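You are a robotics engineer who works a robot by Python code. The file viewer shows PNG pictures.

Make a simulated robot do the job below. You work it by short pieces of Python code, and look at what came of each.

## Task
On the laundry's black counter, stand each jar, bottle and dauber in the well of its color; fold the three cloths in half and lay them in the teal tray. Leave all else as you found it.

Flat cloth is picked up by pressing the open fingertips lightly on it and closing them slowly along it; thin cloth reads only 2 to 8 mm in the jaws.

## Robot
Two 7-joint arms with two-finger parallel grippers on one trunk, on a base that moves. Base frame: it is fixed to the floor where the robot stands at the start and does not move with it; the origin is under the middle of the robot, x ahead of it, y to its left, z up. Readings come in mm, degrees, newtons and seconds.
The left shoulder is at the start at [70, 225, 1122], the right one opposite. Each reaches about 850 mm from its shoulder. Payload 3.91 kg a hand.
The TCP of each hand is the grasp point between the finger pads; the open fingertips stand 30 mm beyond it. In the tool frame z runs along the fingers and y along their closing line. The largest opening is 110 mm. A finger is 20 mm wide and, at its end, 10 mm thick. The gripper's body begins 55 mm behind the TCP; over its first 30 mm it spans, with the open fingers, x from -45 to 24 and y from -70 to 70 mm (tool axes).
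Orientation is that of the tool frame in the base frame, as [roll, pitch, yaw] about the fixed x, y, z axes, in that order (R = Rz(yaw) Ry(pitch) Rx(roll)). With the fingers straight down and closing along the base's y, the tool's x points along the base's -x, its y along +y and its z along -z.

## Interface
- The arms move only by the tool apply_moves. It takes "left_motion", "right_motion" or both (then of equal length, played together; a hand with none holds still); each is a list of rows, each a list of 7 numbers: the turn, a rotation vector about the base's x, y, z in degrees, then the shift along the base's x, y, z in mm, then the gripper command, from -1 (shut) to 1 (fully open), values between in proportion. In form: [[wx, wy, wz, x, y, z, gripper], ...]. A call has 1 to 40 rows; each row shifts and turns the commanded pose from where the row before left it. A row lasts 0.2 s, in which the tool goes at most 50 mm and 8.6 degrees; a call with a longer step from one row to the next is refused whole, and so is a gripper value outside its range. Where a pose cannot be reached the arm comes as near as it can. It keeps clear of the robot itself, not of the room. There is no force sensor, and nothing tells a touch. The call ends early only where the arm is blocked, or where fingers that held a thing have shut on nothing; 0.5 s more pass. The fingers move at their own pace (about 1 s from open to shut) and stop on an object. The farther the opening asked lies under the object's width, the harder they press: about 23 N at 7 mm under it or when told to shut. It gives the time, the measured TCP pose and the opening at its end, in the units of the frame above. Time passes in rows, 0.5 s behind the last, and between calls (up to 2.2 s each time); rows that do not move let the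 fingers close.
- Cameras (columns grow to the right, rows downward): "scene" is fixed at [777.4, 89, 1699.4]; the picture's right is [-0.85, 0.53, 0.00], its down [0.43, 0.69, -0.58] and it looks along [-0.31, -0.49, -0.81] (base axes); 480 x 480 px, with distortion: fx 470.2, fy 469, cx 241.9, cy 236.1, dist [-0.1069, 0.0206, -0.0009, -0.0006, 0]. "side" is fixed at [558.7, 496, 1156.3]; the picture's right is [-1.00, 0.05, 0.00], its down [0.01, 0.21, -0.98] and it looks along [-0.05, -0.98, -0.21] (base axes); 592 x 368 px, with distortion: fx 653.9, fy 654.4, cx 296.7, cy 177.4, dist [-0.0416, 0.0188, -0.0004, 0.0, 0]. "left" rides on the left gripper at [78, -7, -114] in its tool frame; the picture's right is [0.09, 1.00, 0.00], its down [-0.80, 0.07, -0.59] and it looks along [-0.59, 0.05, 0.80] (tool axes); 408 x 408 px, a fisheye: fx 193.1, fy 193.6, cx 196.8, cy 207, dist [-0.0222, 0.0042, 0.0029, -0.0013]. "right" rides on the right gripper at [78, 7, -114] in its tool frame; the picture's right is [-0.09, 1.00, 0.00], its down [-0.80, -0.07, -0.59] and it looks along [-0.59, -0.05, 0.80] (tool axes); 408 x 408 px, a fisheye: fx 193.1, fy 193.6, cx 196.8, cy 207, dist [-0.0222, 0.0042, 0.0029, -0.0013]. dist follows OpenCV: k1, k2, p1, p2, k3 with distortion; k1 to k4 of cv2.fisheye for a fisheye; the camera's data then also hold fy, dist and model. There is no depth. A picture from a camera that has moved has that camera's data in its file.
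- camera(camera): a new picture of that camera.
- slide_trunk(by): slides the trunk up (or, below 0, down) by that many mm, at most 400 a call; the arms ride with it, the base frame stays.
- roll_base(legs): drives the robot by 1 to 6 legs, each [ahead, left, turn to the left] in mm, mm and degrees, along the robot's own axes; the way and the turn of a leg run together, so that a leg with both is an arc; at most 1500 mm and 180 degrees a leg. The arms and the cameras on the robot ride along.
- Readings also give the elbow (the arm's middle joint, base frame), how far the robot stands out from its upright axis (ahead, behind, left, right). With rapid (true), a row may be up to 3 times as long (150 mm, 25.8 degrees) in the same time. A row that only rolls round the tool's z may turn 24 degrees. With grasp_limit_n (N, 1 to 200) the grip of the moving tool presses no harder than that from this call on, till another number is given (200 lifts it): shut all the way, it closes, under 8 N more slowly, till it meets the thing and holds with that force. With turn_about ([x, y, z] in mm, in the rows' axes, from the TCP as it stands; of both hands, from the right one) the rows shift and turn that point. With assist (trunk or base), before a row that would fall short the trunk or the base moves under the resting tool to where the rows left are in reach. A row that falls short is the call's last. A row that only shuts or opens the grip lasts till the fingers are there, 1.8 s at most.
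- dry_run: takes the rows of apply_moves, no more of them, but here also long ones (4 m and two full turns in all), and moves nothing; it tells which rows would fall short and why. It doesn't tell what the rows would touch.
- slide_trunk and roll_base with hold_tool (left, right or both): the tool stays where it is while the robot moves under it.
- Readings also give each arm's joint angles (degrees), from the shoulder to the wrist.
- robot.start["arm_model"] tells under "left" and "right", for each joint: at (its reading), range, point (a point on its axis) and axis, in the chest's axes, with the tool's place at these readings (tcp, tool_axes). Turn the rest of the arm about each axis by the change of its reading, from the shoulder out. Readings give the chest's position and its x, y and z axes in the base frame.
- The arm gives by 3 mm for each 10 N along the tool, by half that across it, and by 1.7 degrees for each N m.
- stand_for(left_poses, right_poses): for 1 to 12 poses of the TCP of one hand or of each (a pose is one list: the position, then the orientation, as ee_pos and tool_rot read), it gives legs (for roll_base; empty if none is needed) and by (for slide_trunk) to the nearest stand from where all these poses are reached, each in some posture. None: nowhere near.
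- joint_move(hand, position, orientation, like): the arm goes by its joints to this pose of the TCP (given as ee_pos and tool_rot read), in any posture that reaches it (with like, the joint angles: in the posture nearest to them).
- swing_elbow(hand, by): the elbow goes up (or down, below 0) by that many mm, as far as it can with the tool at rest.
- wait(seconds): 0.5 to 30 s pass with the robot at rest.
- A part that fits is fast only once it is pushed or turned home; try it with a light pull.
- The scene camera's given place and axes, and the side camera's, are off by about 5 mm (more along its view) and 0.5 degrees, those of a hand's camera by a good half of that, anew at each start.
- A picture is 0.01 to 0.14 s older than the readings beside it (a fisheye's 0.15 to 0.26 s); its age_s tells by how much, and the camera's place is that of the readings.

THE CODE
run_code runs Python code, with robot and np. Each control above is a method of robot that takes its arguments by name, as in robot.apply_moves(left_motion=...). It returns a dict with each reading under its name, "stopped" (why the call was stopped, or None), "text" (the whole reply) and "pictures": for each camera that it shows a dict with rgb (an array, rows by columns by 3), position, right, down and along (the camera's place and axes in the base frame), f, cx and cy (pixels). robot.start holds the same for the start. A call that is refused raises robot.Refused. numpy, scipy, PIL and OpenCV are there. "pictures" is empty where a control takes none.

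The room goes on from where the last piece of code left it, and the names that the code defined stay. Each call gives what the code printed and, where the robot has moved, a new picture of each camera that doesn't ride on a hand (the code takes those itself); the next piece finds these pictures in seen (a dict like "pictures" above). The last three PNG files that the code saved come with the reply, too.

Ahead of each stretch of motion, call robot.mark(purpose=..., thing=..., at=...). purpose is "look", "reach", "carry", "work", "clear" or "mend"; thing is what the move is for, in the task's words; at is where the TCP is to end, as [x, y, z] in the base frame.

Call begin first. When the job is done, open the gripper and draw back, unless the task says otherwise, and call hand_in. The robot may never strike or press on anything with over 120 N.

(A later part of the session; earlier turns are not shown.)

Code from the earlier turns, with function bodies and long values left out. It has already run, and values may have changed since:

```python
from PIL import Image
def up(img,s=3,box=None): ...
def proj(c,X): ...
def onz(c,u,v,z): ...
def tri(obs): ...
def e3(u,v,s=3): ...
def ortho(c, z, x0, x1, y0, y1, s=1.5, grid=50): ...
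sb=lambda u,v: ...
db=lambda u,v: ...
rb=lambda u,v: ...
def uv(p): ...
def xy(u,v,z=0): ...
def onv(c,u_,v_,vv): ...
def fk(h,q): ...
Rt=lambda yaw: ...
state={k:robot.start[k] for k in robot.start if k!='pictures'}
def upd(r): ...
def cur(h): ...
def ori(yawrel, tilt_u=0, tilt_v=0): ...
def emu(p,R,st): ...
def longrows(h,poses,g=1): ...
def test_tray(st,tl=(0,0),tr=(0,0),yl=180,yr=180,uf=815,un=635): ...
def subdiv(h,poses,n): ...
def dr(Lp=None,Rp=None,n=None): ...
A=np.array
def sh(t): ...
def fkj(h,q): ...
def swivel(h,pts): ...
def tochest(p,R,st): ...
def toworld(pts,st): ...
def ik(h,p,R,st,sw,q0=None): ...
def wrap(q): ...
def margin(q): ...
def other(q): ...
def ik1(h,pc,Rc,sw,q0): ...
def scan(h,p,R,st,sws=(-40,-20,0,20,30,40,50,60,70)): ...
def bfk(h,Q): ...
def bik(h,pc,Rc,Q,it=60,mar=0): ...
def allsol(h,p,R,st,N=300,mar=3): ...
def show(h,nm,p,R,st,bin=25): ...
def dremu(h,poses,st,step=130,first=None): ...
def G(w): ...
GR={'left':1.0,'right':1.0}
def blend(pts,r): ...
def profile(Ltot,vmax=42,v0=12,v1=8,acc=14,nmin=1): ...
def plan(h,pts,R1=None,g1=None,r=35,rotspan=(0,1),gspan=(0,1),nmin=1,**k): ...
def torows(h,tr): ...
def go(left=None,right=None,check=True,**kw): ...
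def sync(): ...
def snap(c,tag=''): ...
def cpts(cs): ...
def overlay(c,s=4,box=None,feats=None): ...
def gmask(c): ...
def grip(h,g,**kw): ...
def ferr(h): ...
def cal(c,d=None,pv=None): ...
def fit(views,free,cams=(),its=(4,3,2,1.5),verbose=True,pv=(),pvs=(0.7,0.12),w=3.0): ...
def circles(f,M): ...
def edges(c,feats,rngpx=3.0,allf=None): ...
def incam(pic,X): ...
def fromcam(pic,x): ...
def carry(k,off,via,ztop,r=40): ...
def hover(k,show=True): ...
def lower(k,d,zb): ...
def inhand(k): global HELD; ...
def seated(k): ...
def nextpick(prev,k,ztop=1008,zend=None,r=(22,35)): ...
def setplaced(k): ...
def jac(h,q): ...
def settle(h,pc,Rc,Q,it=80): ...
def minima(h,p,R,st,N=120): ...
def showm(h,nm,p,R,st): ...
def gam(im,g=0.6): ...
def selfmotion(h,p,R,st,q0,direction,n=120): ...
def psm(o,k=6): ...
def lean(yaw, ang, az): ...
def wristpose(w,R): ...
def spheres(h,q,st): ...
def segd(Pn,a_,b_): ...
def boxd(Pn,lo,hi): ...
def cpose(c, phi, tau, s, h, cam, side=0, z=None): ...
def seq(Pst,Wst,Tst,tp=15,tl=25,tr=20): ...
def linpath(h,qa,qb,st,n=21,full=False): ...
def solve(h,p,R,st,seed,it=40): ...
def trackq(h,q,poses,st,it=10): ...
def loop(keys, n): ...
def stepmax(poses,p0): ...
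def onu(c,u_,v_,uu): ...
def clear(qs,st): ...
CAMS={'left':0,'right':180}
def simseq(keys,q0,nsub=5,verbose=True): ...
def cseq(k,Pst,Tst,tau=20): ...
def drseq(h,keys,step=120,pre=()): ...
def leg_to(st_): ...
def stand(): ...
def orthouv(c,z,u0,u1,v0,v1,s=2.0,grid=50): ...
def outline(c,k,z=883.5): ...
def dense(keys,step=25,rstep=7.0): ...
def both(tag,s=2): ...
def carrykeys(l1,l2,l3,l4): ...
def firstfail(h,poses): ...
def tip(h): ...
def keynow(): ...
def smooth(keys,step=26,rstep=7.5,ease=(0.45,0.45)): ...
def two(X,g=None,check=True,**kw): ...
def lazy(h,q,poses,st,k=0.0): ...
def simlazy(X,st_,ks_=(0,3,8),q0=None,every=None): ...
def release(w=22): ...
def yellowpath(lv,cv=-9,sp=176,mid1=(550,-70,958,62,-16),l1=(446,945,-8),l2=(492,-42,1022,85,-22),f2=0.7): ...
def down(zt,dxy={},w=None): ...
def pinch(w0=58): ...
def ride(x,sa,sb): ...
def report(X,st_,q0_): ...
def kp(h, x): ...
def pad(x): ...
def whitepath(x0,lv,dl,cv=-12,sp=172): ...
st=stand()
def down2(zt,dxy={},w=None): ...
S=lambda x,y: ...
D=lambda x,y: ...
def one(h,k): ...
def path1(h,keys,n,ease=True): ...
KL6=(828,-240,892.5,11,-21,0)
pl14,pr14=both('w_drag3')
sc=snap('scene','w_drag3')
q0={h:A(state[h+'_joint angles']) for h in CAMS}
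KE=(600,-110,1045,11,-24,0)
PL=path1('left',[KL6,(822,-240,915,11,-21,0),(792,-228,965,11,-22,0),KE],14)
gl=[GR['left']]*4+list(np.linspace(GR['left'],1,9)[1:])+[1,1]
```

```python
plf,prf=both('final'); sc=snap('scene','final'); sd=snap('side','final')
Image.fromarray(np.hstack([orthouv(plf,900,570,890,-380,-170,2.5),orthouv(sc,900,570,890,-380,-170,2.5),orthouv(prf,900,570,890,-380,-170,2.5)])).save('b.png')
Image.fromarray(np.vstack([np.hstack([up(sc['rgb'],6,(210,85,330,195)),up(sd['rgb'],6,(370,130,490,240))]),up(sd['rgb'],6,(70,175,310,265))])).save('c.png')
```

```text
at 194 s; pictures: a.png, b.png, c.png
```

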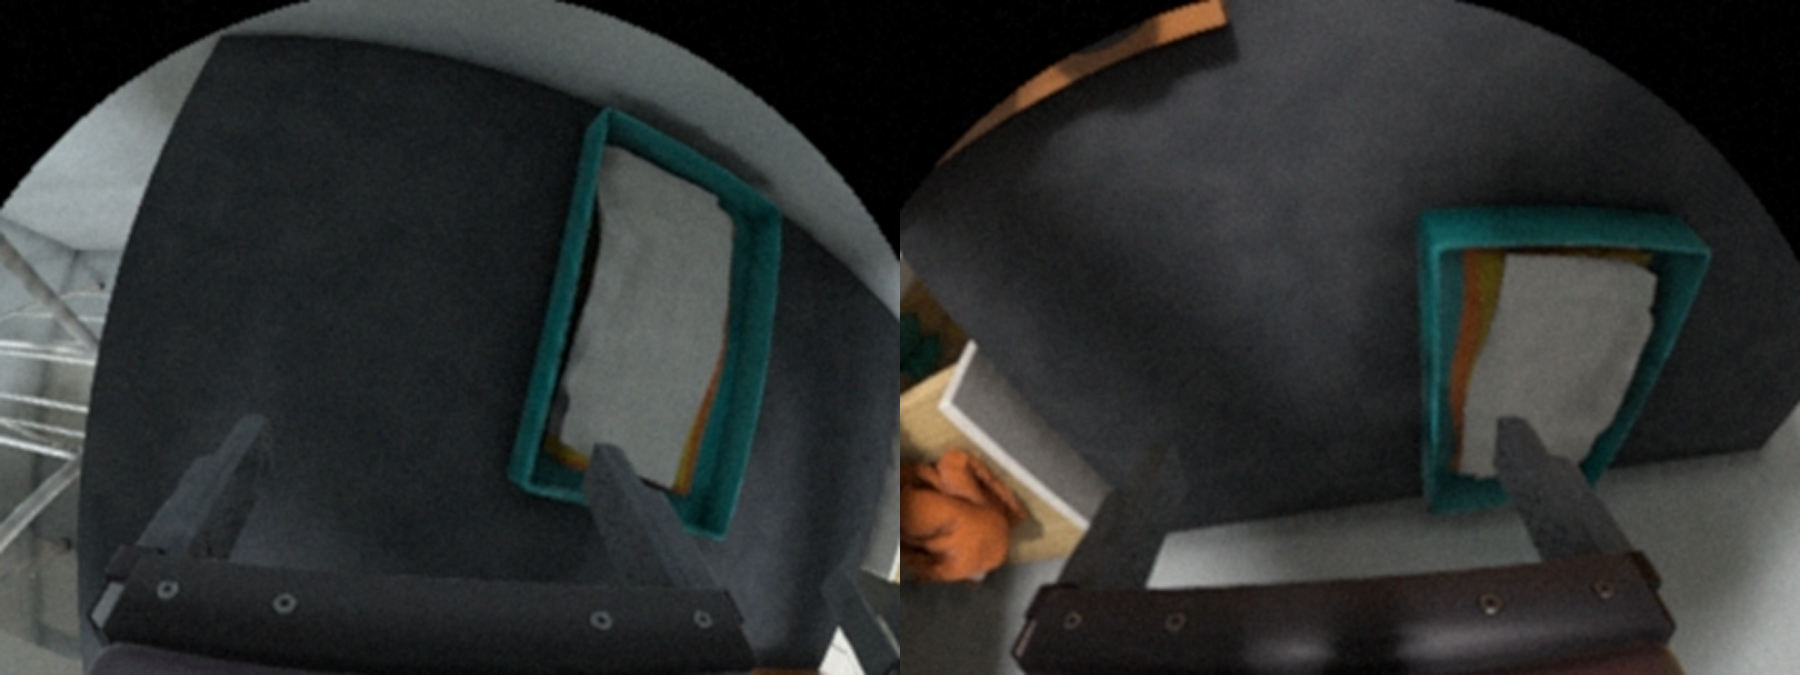

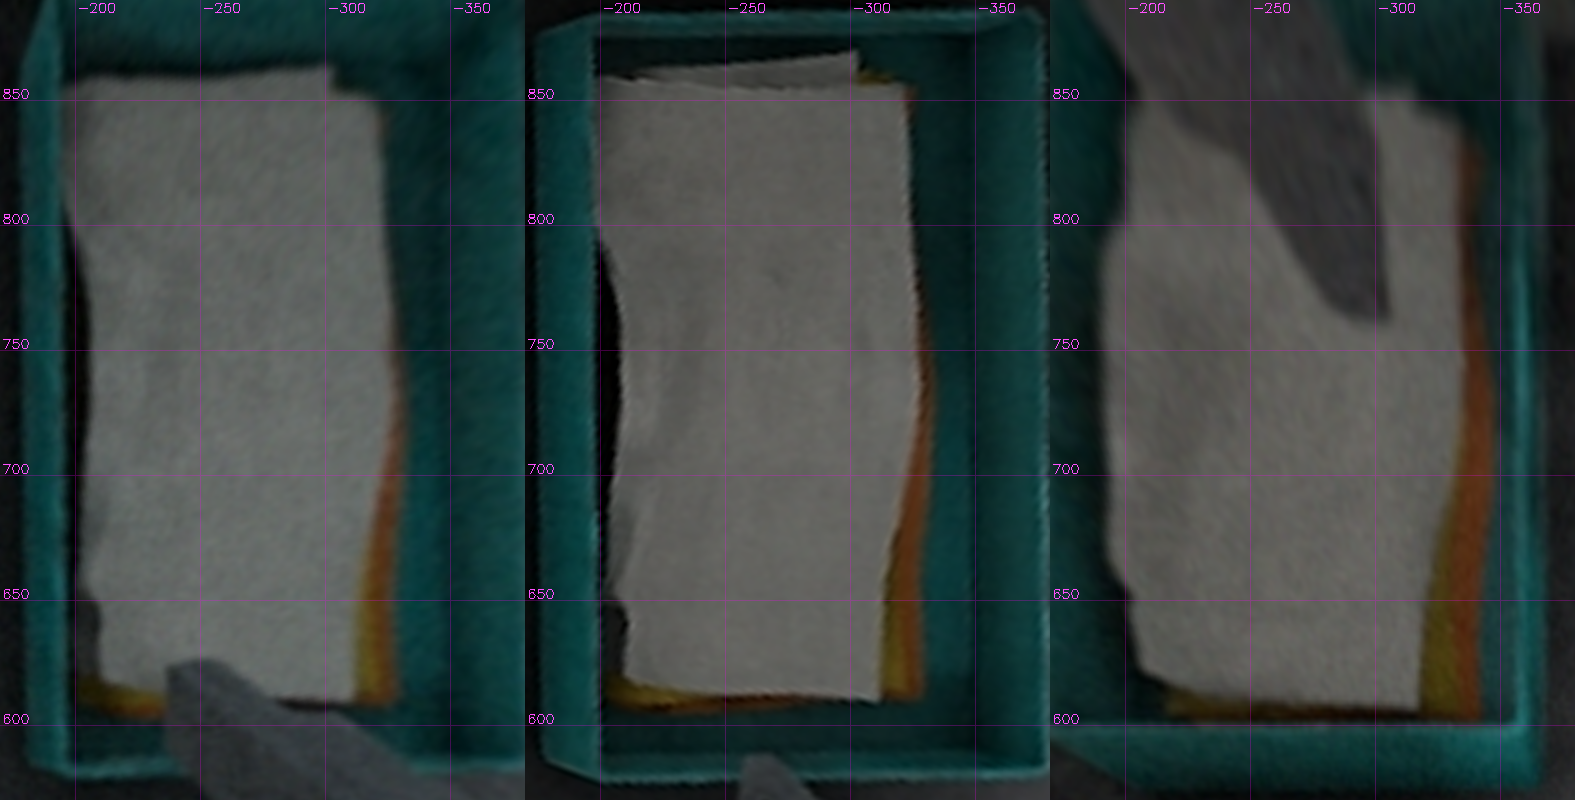

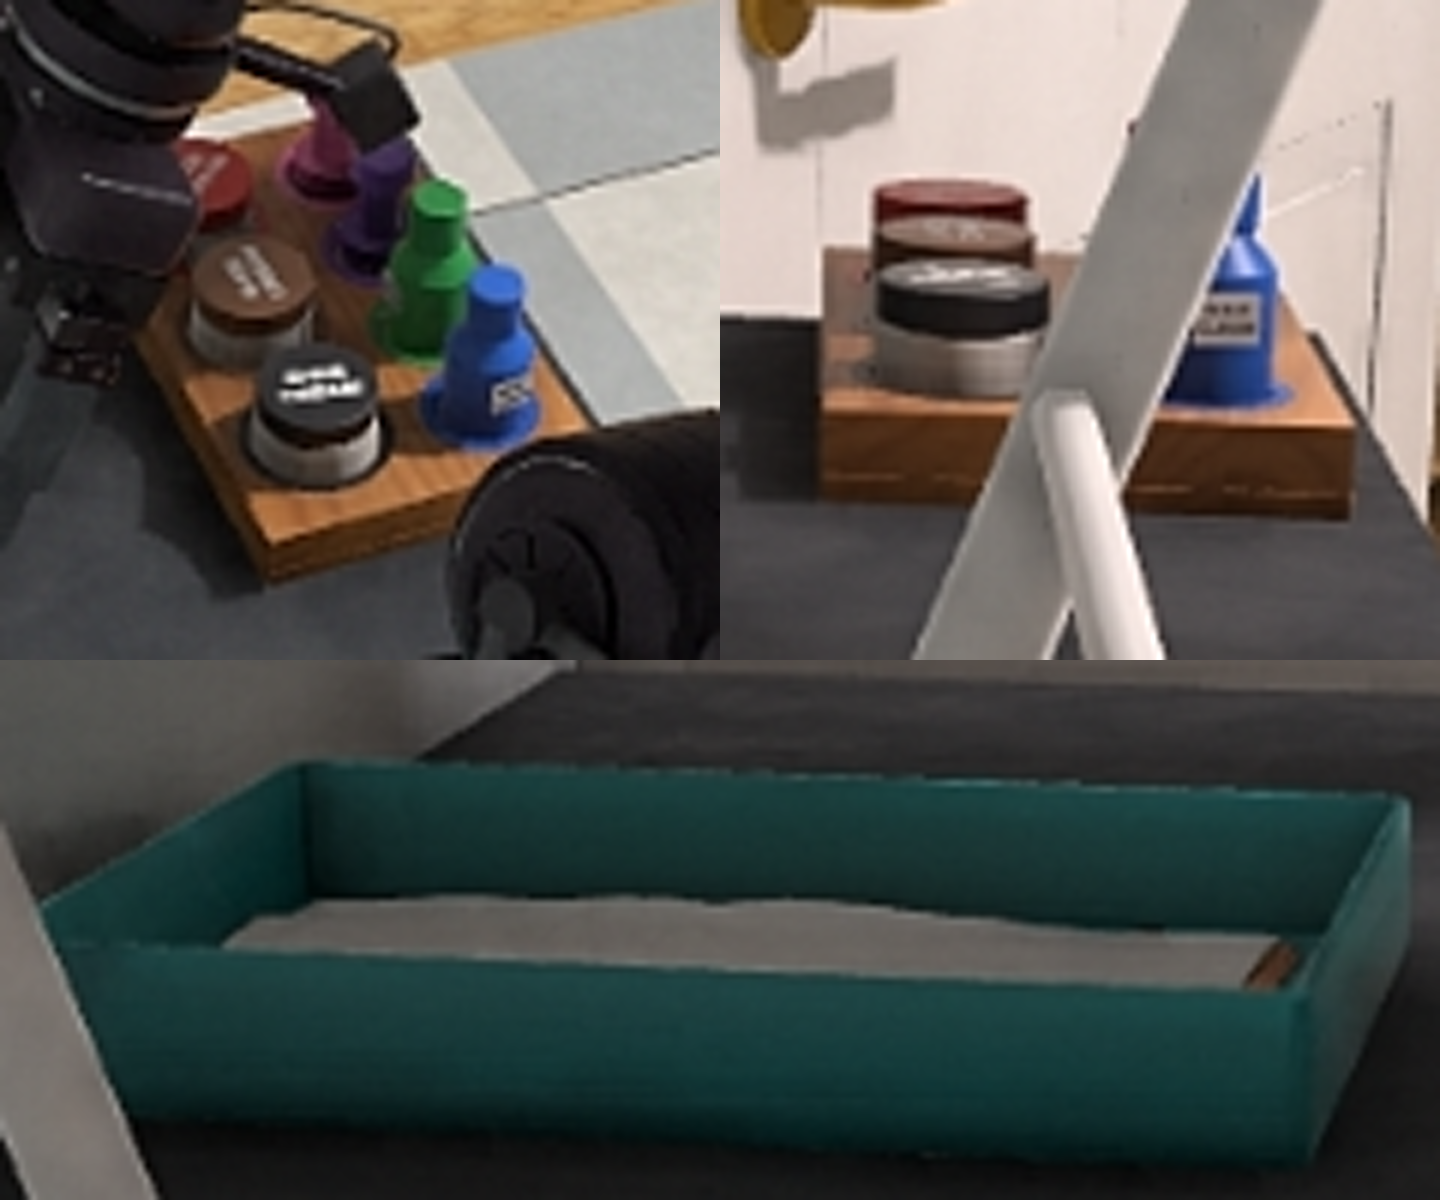

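```python
s0=robot.start['pictures']
Image.fromarray(np.hstack([up(s0['scene']['rgb'],1.8),up(sc['rgb'],1.8)])).save('a.png')
Image.fromarray(np.vstack([up(s0['side']['rgb'],1.8),up(sd['rgb'],1.8)])).save('b.png')
print(state['left_finger_gap'],state['right_finger_gap'],uv(cur('left')[0]),uv(cur('right')[0]))
```

```text
109.9 109.9 [ 587.7 -110.3 1072.5] [ 575.9 -423.4 1057.6]
at 194 s; pictures: a.png, b.png
```

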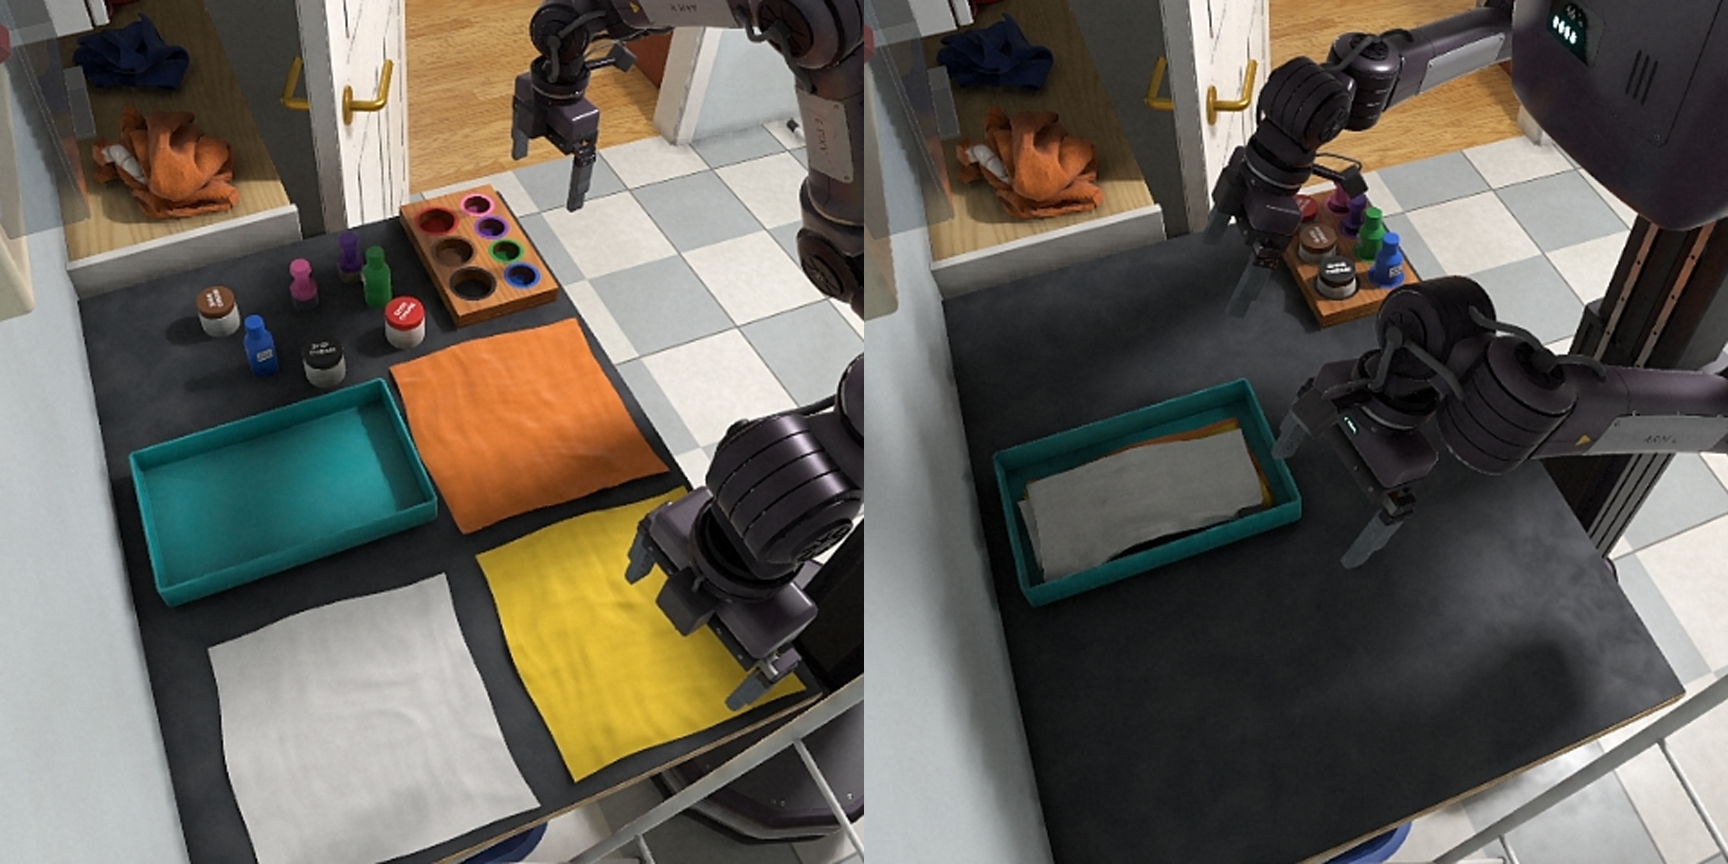

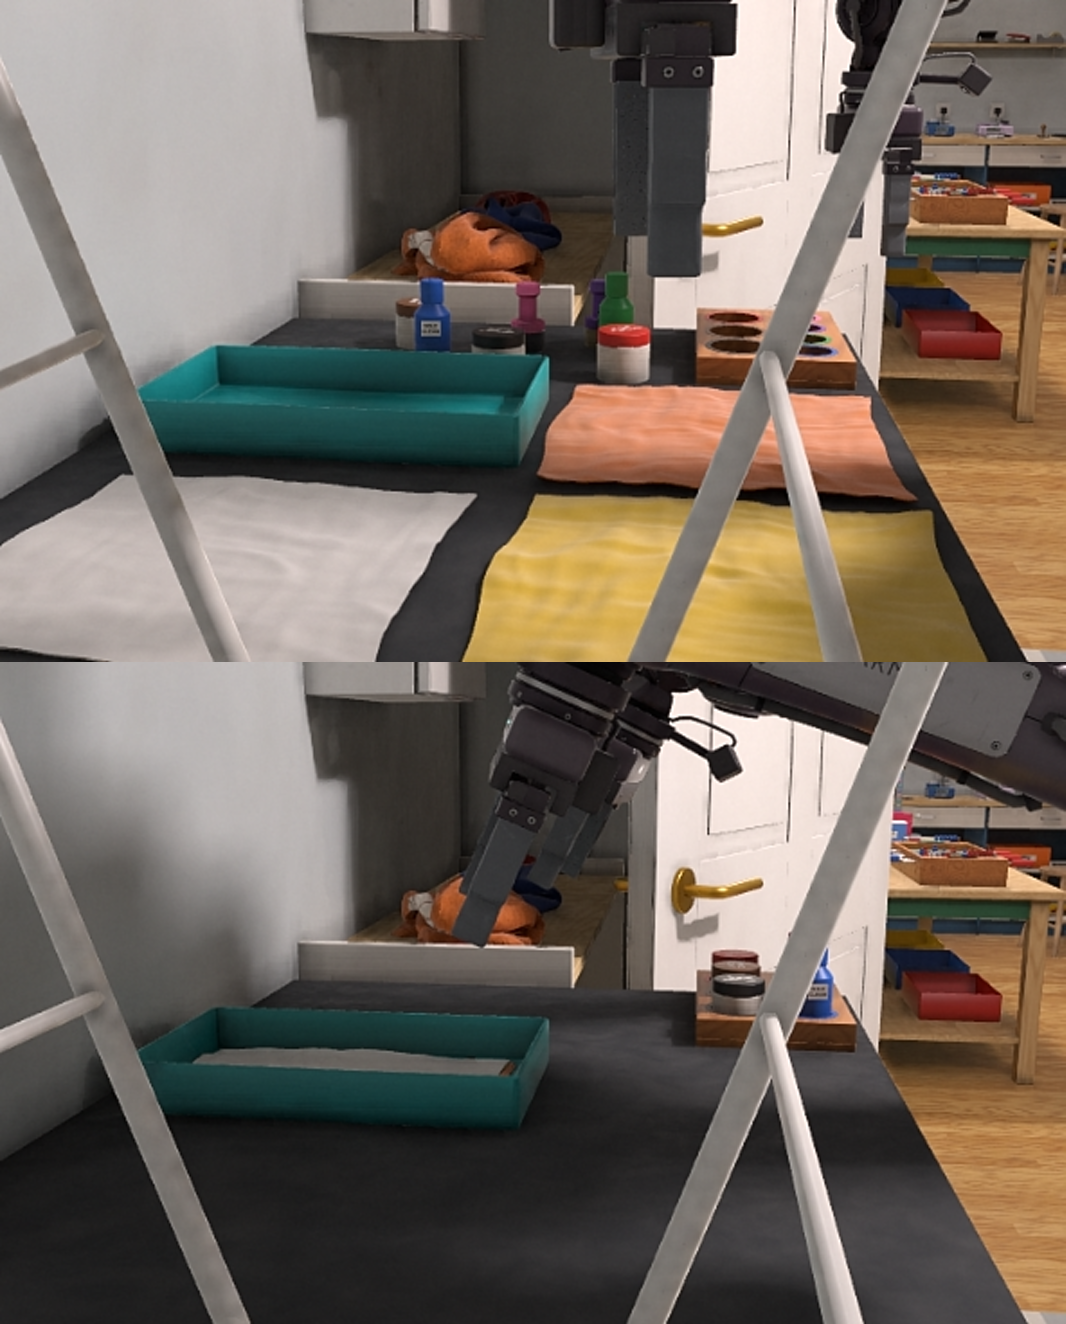

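Request:
hand_in()

```text
Handed in.
```

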